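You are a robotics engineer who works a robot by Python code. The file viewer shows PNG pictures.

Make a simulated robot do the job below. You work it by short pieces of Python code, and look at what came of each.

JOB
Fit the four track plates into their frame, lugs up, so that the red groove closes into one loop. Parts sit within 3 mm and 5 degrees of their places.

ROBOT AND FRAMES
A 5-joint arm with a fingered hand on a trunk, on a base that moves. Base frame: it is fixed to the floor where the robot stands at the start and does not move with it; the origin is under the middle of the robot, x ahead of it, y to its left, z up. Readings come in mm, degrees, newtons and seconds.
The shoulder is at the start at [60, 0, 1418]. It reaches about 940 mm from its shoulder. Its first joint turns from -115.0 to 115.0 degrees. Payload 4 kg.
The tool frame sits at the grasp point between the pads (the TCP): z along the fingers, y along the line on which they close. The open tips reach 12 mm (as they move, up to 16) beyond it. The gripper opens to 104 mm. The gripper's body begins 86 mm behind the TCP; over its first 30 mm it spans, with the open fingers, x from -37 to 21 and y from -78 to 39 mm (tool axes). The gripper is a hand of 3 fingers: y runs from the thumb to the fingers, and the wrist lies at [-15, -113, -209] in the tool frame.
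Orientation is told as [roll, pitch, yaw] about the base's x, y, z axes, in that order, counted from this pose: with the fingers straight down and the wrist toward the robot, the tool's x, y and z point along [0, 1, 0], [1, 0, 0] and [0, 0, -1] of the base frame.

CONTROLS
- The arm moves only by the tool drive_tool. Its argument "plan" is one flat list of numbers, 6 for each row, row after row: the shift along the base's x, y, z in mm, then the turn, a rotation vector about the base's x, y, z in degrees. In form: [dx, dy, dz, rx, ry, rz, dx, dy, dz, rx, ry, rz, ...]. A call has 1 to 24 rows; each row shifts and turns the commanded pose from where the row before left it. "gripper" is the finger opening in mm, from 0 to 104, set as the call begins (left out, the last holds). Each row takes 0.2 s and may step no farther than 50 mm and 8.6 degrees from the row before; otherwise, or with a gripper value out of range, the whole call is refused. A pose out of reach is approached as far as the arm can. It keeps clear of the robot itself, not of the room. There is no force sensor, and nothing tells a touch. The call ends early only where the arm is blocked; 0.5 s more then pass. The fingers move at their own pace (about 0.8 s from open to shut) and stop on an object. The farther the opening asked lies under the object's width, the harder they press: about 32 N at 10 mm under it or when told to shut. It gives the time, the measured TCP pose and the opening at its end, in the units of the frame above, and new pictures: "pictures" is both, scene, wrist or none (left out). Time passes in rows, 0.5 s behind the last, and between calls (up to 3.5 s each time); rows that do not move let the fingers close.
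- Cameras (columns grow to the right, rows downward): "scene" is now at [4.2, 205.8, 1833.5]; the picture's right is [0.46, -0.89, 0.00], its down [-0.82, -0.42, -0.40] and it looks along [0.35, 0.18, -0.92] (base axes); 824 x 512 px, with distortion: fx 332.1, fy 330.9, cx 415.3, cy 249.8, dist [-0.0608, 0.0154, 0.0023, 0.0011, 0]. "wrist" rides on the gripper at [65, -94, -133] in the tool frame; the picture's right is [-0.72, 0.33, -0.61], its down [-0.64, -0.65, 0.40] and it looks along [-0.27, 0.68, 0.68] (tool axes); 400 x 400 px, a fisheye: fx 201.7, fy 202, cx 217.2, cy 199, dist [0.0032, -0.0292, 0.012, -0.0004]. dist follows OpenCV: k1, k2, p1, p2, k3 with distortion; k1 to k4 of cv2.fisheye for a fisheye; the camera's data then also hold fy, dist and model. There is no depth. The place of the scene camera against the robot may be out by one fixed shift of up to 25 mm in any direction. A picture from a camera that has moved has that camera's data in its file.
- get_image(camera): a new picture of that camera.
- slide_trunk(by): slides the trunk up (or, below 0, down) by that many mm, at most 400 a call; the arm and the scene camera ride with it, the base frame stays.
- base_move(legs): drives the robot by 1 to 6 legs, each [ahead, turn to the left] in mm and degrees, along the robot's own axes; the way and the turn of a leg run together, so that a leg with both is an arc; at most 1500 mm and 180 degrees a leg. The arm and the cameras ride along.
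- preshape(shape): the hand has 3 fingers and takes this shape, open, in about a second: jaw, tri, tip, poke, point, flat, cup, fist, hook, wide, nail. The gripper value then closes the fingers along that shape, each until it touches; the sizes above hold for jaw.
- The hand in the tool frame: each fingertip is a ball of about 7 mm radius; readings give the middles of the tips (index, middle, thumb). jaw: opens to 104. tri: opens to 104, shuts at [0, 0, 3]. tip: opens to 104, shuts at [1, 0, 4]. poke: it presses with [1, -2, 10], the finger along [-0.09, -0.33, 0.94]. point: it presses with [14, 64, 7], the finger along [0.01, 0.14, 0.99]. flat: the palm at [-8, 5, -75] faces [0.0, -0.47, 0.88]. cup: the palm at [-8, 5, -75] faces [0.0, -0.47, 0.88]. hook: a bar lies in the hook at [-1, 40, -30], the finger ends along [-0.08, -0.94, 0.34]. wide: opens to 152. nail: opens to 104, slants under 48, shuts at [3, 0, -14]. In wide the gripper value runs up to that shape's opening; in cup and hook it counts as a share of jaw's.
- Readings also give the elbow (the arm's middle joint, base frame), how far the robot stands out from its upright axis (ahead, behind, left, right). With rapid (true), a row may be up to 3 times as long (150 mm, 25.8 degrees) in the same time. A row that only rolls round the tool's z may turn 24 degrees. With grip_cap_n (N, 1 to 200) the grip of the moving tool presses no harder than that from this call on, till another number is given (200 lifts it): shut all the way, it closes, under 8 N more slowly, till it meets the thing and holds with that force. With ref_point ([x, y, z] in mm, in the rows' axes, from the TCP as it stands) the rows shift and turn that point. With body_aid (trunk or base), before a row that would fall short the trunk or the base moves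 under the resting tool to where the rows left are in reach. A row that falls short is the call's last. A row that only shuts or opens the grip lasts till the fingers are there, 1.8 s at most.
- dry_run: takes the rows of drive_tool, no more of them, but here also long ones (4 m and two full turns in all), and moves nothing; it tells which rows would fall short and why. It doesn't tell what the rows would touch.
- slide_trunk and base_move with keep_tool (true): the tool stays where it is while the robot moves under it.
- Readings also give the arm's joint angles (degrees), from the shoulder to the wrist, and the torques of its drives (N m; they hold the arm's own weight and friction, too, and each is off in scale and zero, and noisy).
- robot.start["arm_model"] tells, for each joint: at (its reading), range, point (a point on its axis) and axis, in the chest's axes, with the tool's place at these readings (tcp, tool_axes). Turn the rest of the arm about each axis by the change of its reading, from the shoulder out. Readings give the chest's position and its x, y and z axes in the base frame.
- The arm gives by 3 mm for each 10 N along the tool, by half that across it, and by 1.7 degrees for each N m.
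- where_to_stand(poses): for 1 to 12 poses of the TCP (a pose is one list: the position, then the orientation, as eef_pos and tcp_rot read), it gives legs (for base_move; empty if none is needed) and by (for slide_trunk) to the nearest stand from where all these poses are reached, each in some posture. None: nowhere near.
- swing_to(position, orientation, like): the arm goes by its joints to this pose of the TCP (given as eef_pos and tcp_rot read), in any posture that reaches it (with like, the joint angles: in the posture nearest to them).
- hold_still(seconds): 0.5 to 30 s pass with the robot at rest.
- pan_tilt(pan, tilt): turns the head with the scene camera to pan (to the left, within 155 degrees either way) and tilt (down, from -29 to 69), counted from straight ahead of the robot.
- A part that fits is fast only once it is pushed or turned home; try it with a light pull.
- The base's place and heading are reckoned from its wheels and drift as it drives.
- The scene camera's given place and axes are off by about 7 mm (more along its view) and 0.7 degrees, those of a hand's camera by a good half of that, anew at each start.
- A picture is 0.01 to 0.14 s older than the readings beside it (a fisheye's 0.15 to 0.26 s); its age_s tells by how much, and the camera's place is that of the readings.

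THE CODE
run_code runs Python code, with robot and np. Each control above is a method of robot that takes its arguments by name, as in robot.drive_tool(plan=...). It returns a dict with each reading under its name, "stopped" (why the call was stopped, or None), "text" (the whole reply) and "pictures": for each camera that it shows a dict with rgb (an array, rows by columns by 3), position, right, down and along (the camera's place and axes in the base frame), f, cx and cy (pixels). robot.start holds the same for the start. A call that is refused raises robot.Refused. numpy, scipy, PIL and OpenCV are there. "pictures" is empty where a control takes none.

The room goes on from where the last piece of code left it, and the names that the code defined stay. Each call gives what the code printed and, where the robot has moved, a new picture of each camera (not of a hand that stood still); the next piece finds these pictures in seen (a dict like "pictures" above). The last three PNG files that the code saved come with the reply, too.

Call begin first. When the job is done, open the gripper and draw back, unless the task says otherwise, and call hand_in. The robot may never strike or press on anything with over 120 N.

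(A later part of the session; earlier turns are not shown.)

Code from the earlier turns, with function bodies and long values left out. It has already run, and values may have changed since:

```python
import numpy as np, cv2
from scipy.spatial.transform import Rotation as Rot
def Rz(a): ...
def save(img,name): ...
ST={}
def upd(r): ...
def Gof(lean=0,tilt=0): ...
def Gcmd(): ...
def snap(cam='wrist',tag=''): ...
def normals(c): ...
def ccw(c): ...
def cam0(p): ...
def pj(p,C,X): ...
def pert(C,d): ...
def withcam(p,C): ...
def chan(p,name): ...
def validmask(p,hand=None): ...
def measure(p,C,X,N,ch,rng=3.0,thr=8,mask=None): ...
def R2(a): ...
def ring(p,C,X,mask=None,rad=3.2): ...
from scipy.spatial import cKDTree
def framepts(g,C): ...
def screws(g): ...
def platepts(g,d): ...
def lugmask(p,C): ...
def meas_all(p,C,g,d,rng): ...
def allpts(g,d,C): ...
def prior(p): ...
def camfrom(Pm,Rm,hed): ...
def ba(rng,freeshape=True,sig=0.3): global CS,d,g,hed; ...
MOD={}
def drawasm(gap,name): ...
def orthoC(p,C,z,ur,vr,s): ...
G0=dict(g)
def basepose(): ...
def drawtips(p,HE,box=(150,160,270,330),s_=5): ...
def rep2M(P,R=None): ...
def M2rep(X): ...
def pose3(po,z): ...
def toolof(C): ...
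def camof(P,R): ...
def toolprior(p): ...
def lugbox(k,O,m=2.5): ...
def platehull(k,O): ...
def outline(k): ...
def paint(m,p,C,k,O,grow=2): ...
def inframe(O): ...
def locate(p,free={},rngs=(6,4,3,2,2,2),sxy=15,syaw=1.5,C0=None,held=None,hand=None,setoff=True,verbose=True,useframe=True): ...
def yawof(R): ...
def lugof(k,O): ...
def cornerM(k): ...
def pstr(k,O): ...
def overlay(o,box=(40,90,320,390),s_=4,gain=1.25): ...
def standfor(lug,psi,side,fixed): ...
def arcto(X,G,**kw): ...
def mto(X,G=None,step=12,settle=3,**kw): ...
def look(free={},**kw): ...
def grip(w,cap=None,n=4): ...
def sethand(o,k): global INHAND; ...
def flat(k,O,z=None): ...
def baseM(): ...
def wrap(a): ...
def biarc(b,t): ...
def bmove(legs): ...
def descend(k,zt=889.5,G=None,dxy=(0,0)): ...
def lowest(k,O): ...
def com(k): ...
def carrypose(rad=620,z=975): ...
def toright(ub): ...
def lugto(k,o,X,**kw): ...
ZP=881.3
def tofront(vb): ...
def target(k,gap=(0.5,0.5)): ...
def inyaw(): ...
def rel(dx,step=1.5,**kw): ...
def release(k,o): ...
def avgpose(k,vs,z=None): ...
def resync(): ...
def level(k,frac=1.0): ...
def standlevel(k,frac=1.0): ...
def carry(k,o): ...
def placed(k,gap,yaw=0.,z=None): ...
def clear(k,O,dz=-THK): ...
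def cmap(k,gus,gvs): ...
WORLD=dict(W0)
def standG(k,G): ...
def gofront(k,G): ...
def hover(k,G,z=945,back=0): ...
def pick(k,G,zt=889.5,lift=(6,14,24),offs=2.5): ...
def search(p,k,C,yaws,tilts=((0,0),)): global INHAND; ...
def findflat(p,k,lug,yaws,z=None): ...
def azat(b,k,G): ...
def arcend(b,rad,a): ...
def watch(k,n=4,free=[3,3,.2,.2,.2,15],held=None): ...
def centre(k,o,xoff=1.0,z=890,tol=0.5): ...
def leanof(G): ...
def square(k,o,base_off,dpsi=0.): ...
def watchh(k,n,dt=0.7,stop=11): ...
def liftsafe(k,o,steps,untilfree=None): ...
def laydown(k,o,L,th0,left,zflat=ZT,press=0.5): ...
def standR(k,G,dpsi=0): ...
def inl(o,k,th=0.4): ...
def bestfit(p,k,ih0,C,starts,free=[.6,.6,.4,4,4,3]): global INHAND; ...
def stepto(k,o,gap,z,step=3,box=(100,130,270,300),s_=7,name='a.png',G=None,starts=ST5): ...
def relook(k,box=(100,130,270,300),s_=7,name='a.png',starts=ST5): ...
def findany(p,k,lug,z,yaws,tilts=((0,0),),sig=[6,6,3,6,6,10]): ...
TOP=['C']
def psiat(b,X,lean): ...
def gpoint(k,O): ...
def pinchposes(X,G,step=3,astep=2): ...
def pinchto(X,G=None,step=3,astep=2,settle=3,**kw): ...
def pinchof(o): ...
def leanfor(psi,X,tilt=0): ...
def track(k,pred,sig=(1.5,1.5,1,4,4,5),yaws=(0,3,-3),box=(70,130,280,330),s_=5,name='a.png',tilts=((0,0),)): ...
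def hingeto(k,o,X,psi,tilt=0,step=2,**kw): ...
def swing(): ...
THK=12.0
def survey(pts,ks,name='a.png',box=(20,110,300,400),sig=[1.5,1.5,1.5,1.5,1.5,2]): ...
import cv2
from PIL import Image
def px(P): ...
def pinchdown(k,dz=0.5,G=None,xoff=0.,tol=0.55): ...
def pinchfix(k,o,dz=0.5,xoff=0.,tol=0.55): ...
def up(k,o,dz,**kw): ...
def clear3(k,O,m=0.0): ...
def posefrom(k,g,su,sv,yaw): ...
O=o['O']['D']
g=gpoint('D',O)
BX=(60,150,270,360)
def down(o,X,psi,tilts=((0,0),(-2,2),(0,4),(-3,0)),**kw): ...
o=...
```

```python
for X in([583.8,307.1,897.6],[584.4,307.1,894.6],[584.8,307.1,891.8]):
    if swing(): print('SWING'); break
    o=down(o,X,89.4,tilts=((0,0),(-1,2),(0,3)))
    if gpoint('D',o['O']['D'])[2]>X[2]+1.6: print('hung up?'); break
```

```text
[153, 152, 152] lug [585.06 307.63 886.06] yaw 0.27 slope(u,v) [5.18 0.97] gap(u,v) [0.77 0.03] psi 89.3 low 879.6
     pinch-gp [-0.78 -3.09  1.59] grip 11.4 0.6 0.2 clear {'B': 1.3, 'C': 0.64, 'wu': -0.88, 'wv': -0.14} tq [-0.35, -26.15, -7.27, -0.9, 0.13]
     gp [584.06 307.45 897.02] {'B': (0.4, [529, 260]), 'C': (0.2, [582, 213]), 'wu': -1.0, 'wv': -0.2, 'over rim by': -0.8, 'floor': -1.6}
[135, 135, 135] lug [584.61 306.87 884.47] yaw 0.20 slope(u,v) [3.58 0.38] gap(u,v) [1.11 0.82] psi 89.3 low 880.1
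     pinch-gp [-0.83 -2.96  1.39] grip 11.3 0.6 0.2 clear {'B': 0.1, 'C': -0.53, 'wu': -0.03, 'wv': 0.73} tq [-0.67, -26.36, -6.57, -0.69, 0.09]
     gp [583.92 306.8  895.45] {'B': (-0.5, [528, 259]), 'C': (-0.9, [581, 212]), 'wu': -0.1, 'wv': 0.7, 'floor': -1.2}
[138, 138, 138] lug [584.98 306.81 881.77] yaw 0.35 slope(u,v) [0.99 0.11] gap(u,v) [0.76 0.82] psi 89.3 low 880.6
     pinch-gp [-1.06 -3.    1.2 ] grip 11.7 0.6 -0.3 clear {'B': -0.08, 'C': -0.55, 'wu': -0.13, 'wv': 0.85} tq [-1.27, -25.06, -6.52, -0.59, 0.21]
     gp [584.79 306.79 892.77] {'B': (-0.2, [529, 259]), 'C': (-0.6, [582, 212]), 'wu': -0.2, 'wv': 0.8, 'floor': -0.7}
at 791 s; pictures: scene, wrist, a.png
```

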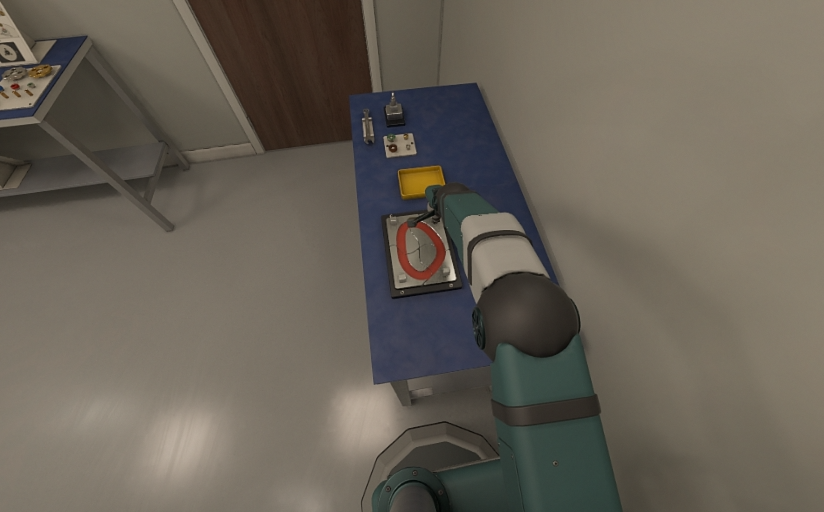

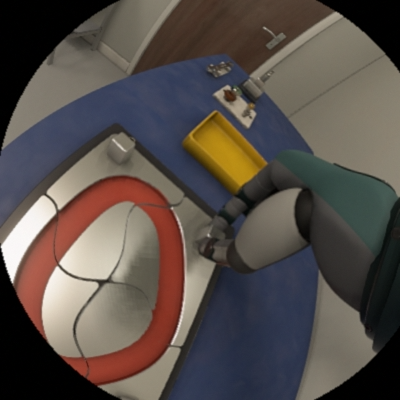

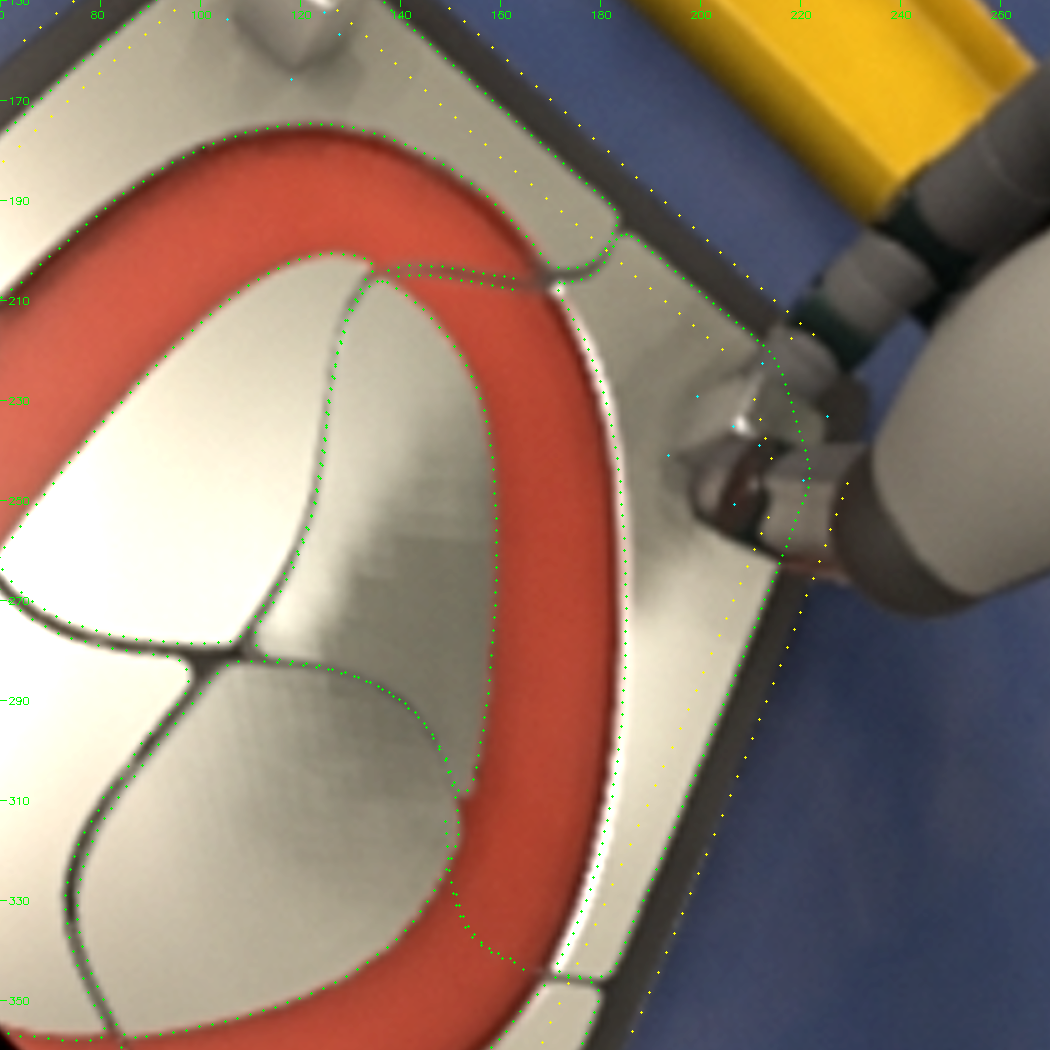

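```python
rel([0,1.0,-1.2],step=1)
o=track('D',WORLD['D'],box=BX,yaws=(0,))
grip(22,n=3); grip(40,n=3)
WORLD['D']=flat('D',o['O']['D'],ZP); TOP[0]=None
rel([0,0,45],step=8)
sig=[1.5,1.5,1.5,1.5,1.5,2]
o=look({k:sig for k in 'ABCD'},sxy=3,syaw=.5)
save(overlay(o,(20,130,260,390),5),'a.png')
```

```text
[137] lug [584.82 307.23 881.87] yaw 0.53 slope(u,v) [1.12 0.09] gap(u,v) [1.01 0.33] psi 89.3 low 880.5
     pinch-gp [-0.87 -2.44  0.83] grip 11.8 0.6 0.2 clear {'B': -0.01, 'C': -0.13, 'wu': -0.26, 'wv': 0.44} tq [-0.6, -23.97, -5.85, -0.65, 0.13]
grip 20.3 [[0.3, 18.8, 4.4], [-7.6, -4.1, -48.1], [-1.5, -19.2, 3.3]]
grip 36.6 [[0.7, 26.6, 3.6], [-8.6, -3.9, -46.7], [-0.1, -28.1, 3.5]]
  fit {None: (84, 0.17), 'A': (146, 0.23), 'B': (256, 0.2), 'C': (172, 0.12), 'D': (234, 0.25)}
  tool M [584.96 303.98 941.94] psi 89.34 zaxis [ 0.03 -0.   -1.  ] vs prior [ 0.74 -0.76  0.29] [-0.05  0.03  0.01] sd [0.78 0.82 0.55 0.17 0.18 0.16]
   A lug [476.   144.27 880.17] yaw 0.20 slope(u,v) [-1.26  0.27] gap(u,v) [0.14 0.45] sd [0.57 0.54 0.99 0.79 0.77 0.24]
   B lug [475.83 315.73 881.95] yaw 0.24 slope(u,v) [-0.64  0.99] gap(u,v) [-0.25 -0.19] sd [0.39 0.52 0.64 0.53 0.51 0.22]
   C lug [584.67 145.75 881.52] yaw -0.14 slope(u,v) [ 1.55 -0.52] gap(u,v) [-0.31 -0.26] sd [0.56 0.48 0.86 0.83 0.59 0.36]
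   D lug [584.6  307.5  881.75] yaw 0.57 slope(u,v) [ 1.25 -0.16] gap(u,v) [1.25 0.05] sd [0.37 0.5  0.62 0.43 0.6  0.25]
at 798 s; pictures: scene, wrist, a.png
```

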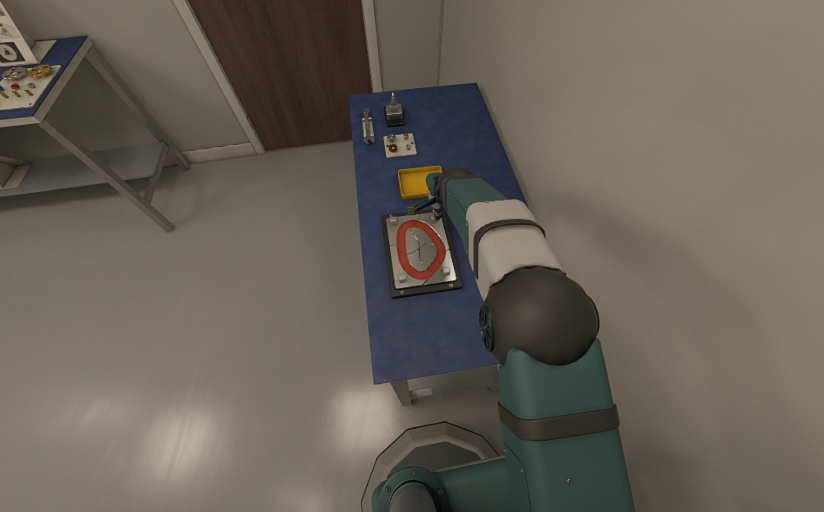

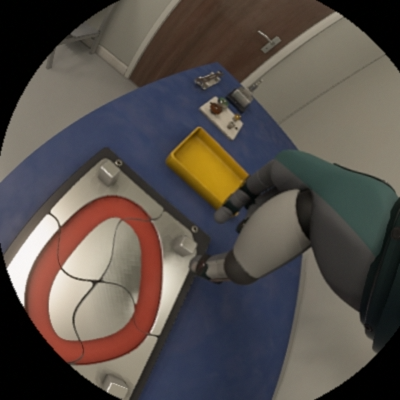

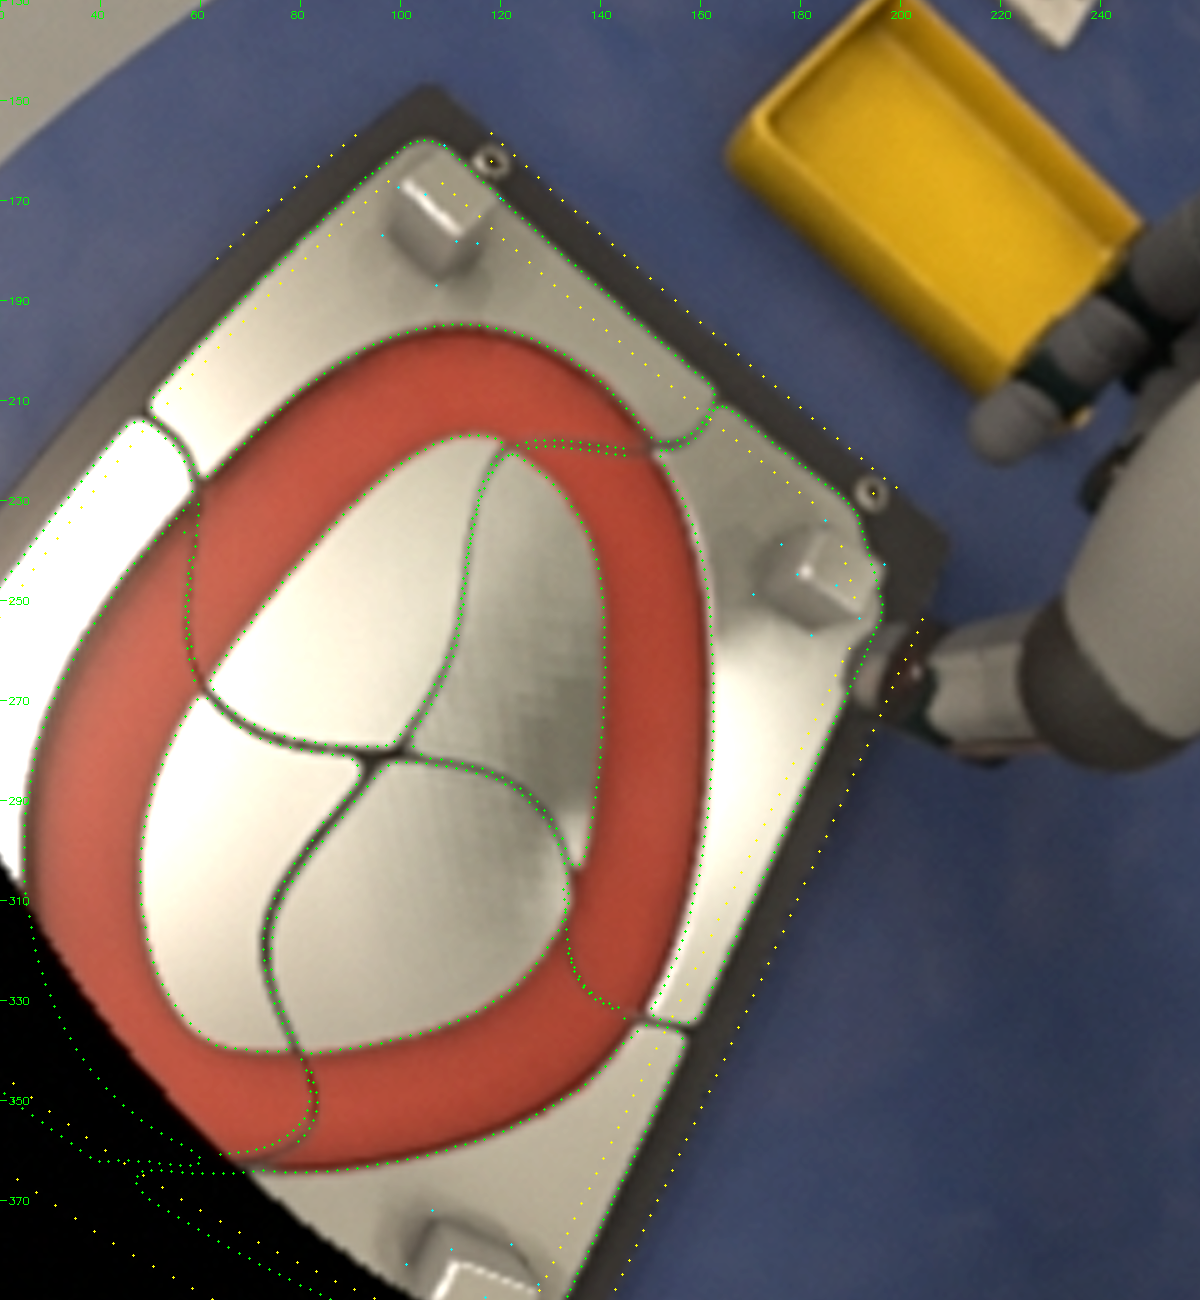

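```python
WORLD['D']=flat('D',o['O']['D'],ZP)
rel([0,0,12],step=8)
vs2=survey([[650,330,950],[660,230,950],[590,170,950],[530,130,950]],'ABCD',box=(10,80,300,400))
for k in 'ABCD':
    L=np.array([lugof(k,v['O'][k]) for v in vs2]); n=np.array([np.degrees(-v['O'][k][1][:2,2]) for v in vs2])
    print(k,L.mean(0).round(2),L.std(0).round(2),'slope',n.mean(0).round(2),'yaw',np.mean([yawof(v['O'][k][1]) for v in vs2]).round(2))
```

```text
fit {None: (86, 0.29), 'A': (7, 0.23), 'B': (193, 0.13), 'C': (76, 0.17), 'D': (271, 0.13)}
  tool M [650.91 331.82 948.3 ] psi 84.55 zaxis [ 0.02 -0.   -1.  ] vs prior [ 0.46  1.02 -0.98] [-0.03  0.04 -0.01] sd [0.75 0.82 0.68 0.19 0.18 0.18]
   A lug [475.8  143.76 881.36] yaw 0.39 slope(u,v) [0.03 0.04] gap(u,v) [ 0.   -0.13] sd [1.23 0.98 1.47 1.48 1.49 0.94]
   B lug [475.38 315.4  881.66] yaw 0.23 slope(u,v) [0.27 0.87] gap(u,v) [-0.7   0.14] sd [0.38 0.53 0.78 0.71 0.54 0.29]
   C lug [584.72 145.6  881.28] yaw 0.42 slope(u,v) [ 0.78 -0.08] gap(u,v) [-0.59 -0.19] sd [0.7  0.51 1.18 1.1  1.21 0.46]
   D lug [584.29 307.28 881.75] yaw 0.70 slope(u,v) [ 0.87 -0.07] gap(u,v) [1.62 0.22] sd [0.33 0.46 0.71 0.52 0.69 0.2 ]
  fit {None: (106, 0.17), 'A': (217, 0.2), 'B': (242, 0.15), 'C': (234, 0.14), 'D': (247, 0.18)}
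  tool M [659.47 230.06 951.17] psi 82.94 zaxis [ 0.03 -0.   -1.  ] vs prior [-0.23 -1.02  1.67] [ 0.01 -0.01  0.18] sd [0.69 0.7  0.58 0.16 0.18 0.14]
   A lug [475.24 144.44 881.7 ] yaw 0.10 slope(u,v) [ 0.16 -0.38] gap(u,v) [-0.66  0.65] sd [0.34 0.4  0.88 0.53 0.49 0.23]
   B lug [475.51 316.04 881.92] yaw 0.33 slope(u,v) [-0.35  0.05] gap(u,v) [-0.61 -0.47] sd [0.59 0.62 0.73 0.54 0.45 0.3 ]
   C lug [584.64 145.97 880.11] yaw 0.19 slope(u,v) [-0.66  0.61] gap(u,v) [-0.42  0.09] sd [0.32 0.32 0.71 0.54 0.82 0.19]
   D lug [584.47 306.8  881.86] yaw 0.66 slope(u,v) [-0.8   1.02] gap(u,v) [1.41 0.72] sd [0.45 0.46 0.61 0.49 0.66 0.2 ]
  fit {None: (89, 0.17), 'A': (282, 0.15), 'B': (233, 0.19), 'C': (225, 0.2), 'D': (201, 0.17)}
  tool M [590.18 169.52 948.84] psi 88.33 zaxis [ 0.02 -0.   -1.  ] vs prior [-0.54 -0.59 -0.24] [-0.07  0.05 -0.22] sd [0.73 0.58 0.52 0.16 0.18 0.13]
   A lug [475.64 144.85 880.77] yaw 0.29 slope(u,v) [-0.02  0.16] gap(u,v) [-0.2  1. ] sd [0.3  0.3  0.68 0.4  0.52 0.2 ]
   B lug [475.59 316.29 881.9 ] yaw 0.25 slope(u,v) [0.03 0.1 ] gap(u,v) [-0.5  -0.75] sd [0.53 0.83 0.85 0.54 0.58 0.26]
   C lug [584.85 146.31 881.7 ] yaw 0.14 slope(u,v) [ 0.14 -0.14] gap(u,v) [-0.61  0.41] sd [0.34 0.34 0.71 0.42 0.71 0.21]
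   D lug [584.29 307.58 882.35] yaw 0.69 slope(u,v) [0.23 0.12] gap(u,v) [ 1.61 -0.07] sd [0.54 0.79 0.81 0.53 0.58 0.3 ]
  fit {None: (61, 0.21), 'A': (273, 0.18), 'B': (213, 0.16), 'C': (92, 0.23), 'D': (41, 0.14)}
  tool M [528.83 128.31 950.14] psi 94.08 zaxis [ 0.03  0.   -1.  ] vs prior [-0.99 -1.06  1.01] [-0.04  0.03 -0.02] sd [0.8  0.68 0.89 0.17 0.18 0.18]
   A lug [476.   145.6  880.13] yaw 0.33 slope(u,v) [0.49 0.11] gap(u,v) [0.18 1.74] sd [0.34 0.49 0.92 0.45 0.57 0.25]
   B lug [475.66 316.27 881.4 ] yaw -0.04 slope(u,v) [0.16 0.83] gap(u,v) [-0.34 -0.82] sd [0.62 0.91 0.96 0.55 0.56 0.33]
   C lug [584.81 146.6  881.99] yaw 0.42 slope(u,v) [-0.56  1.28] gap(u,v) [-0.67  0.82] sd [0.57 0.76 1.14 0.93 1.2  0.37]
   D lug [584.4  307.8  881.66] yaw 0.61 slope(u,v) [-0.41 -0.05] gap(u,v) [ 1.46 -0.26] sd [0.95 1.33 1.1  0.94 1.19 1.11]
A [475.67 144.66 880.99] [0.28 0.67 0.6 ] slope [ 0.16 -0.02] yaw 0.12
B [475.53 316.   881.72] [0.1  0.36 0.21] slope [0.03 0.46] yaw 0.03
C [584.75 146.12 881.27] [0.08 0.37 0.72] slope [-0.07  0.42] yaw 0.13
D [584.36 307.37 881.91] [0.08 0.37 0.27] slope [-0.03  0.25] yaw 0.5
at 807 s; pictures: scene, wrist, a.png
```

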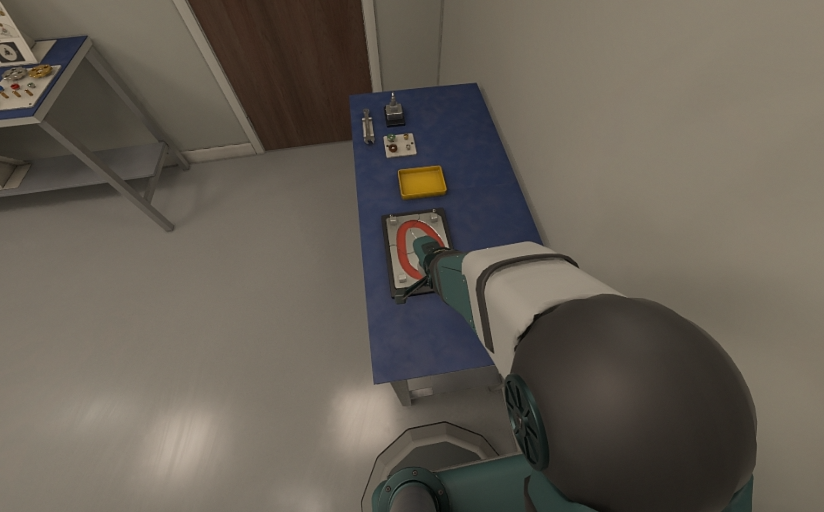

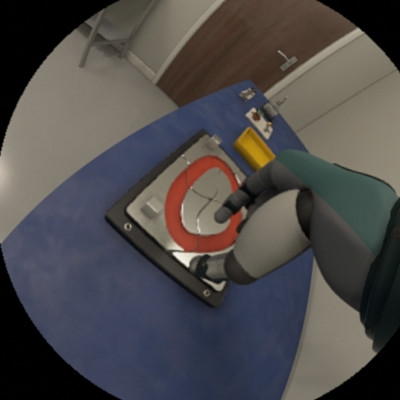

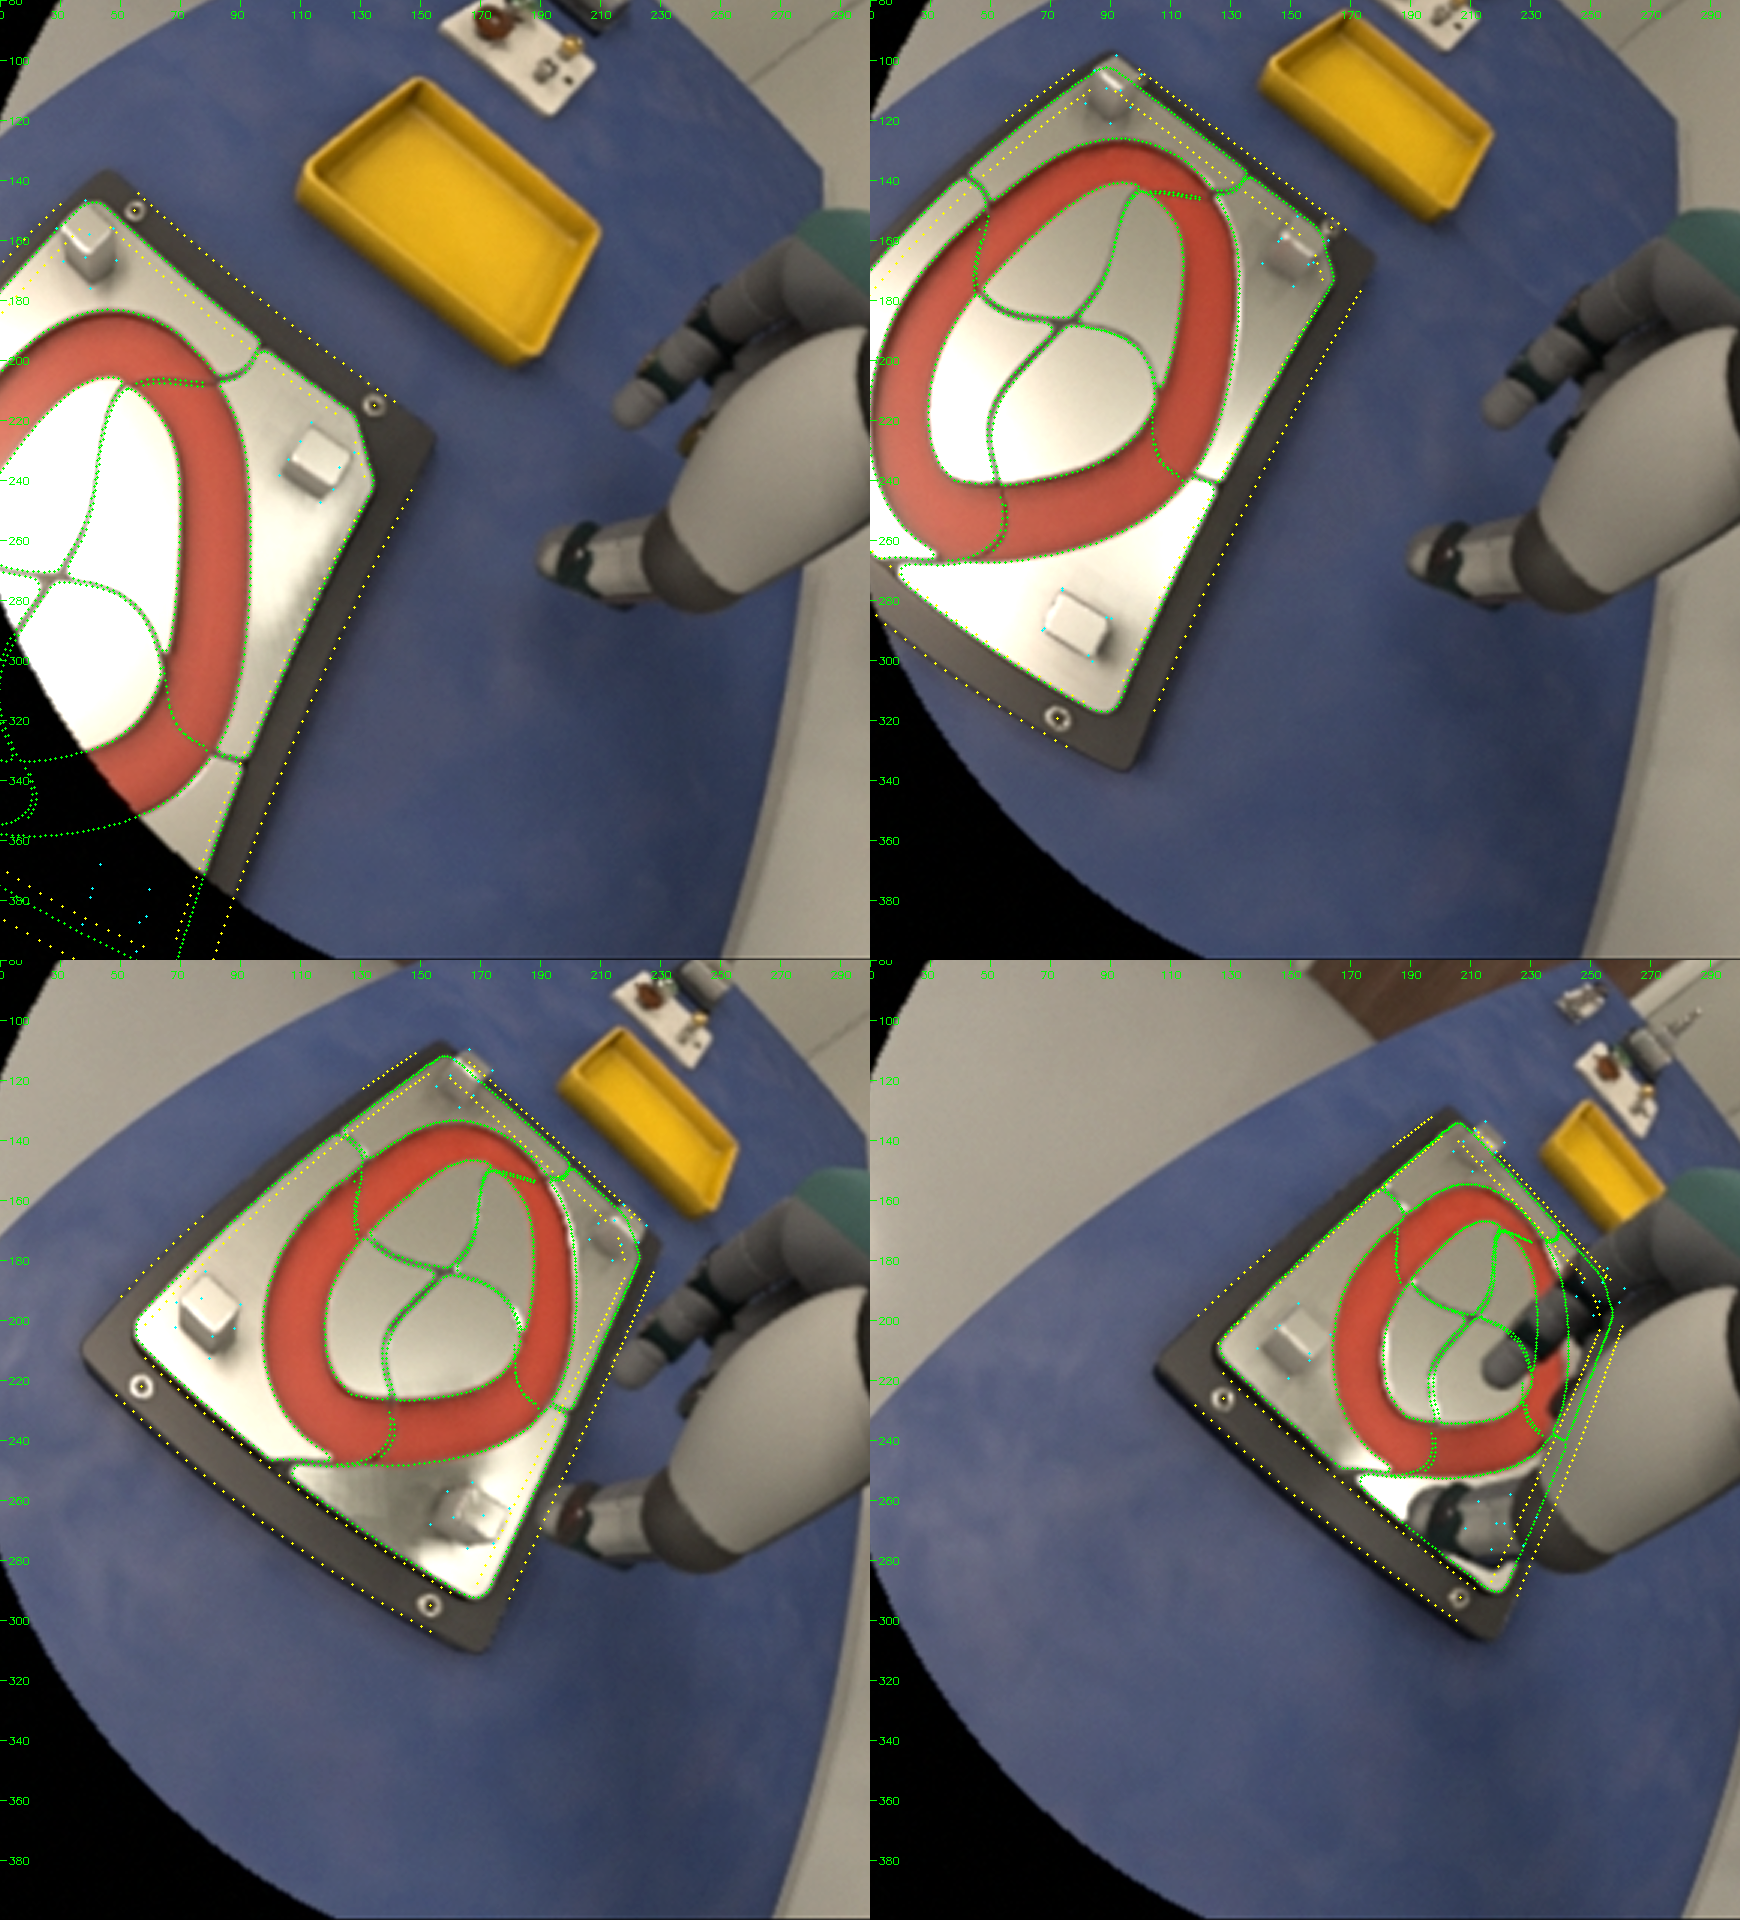

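```python
rel([0,0,50],step=12)
mto([620,130,1010],Gof(),step=20)
grip(80,n=4)
upd(robot.hold_still(seconds=2)); p=snap()
w=np.array(robot.get_image(camera='wrist')['pictures']['wrist']['rgb'])
mto([660,30,1060],Gof(),step=20)
s=np.array(robot.get_image(camera='scene')['pictures']['scene']['rgb'])
a=cv2.resize(w[80:280,60:260],None,fx=4,fy=4,interpolation=cv2.INTER_CUBIC); b=cv2.resize(s[105:305,330:530],None,fx=4,fy=4,interpolation=cv2.INTER_CUBIC)
Image.fromarray(np.hstack([a,b]).astype(np.uint8)).save('a.png'); print(ST['eef_pos'],ST['grip_width'])
```

```text
grip 79.6 [[0.2, 46.7, 4.3], [-8.6, -3.9, -46.7], [-0.5, -48.0, 3.5]]
[597.1, 322.7, 1059.6] 79.6
at 816 s; pictures: scene, wrist, a.png
```

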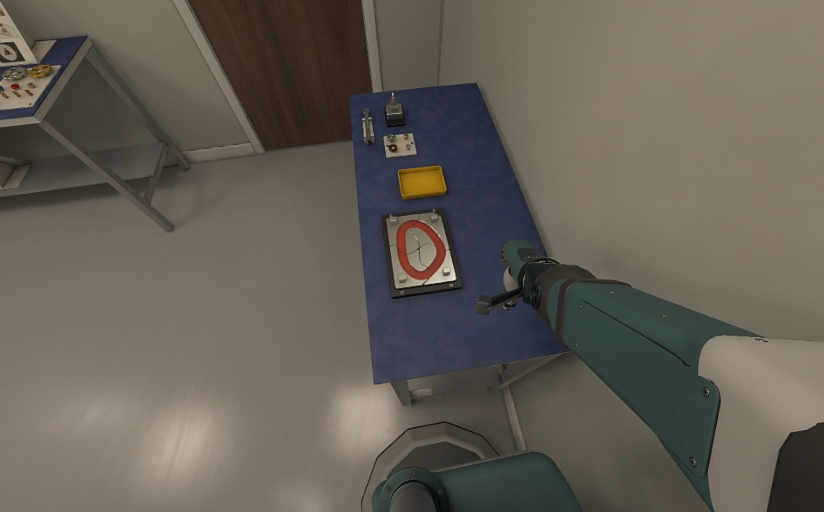

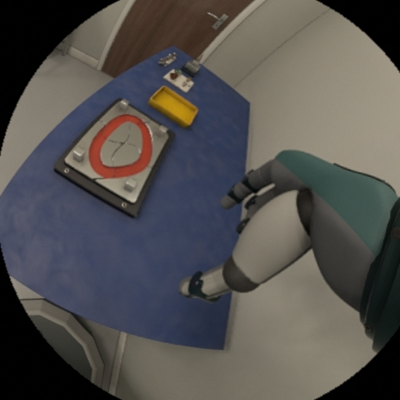

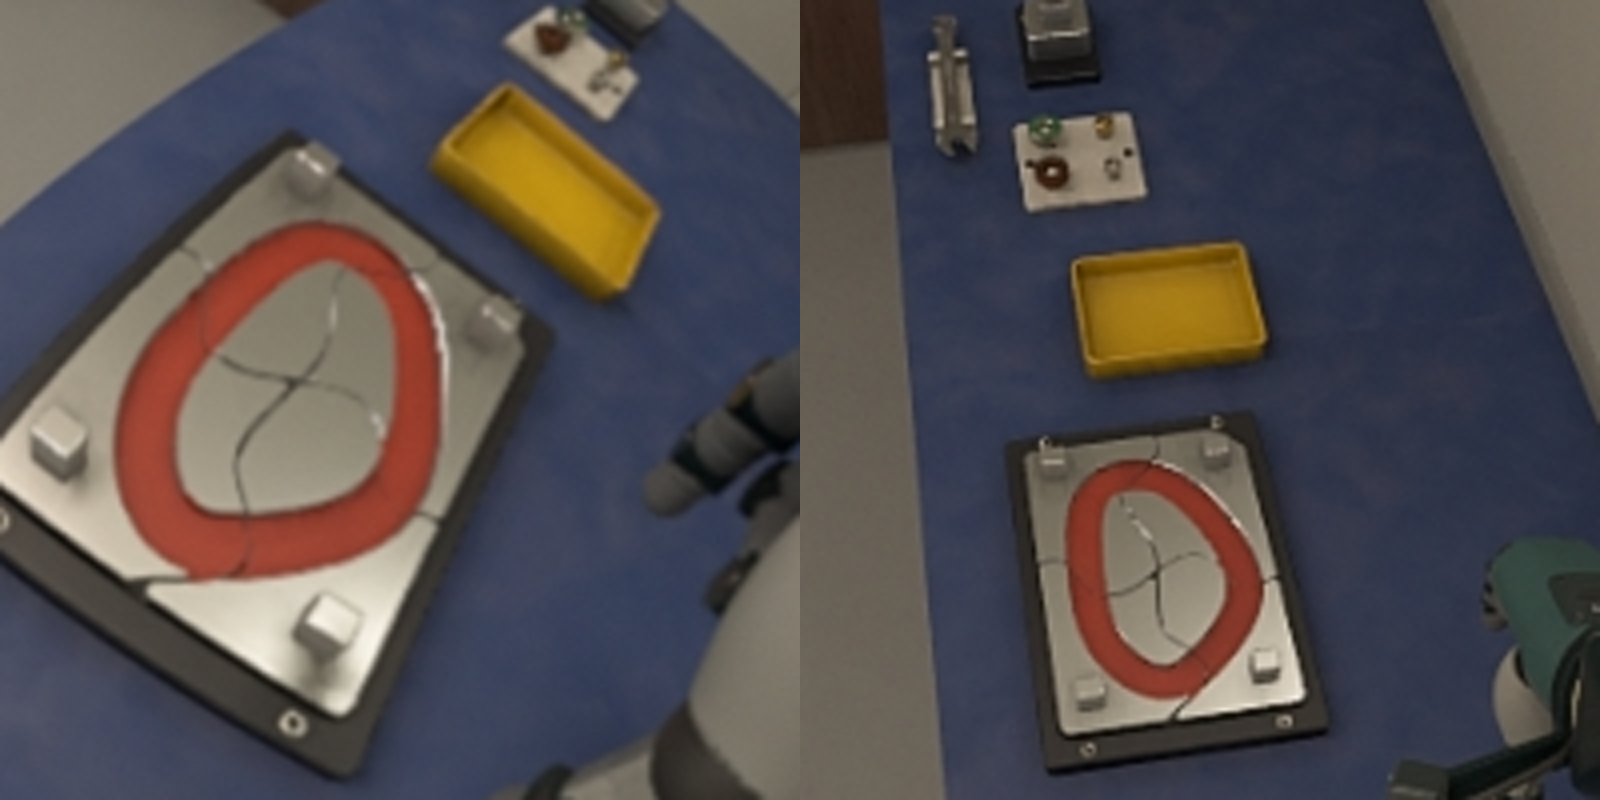

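Request:
hand_in()

```text
Handed in.
```

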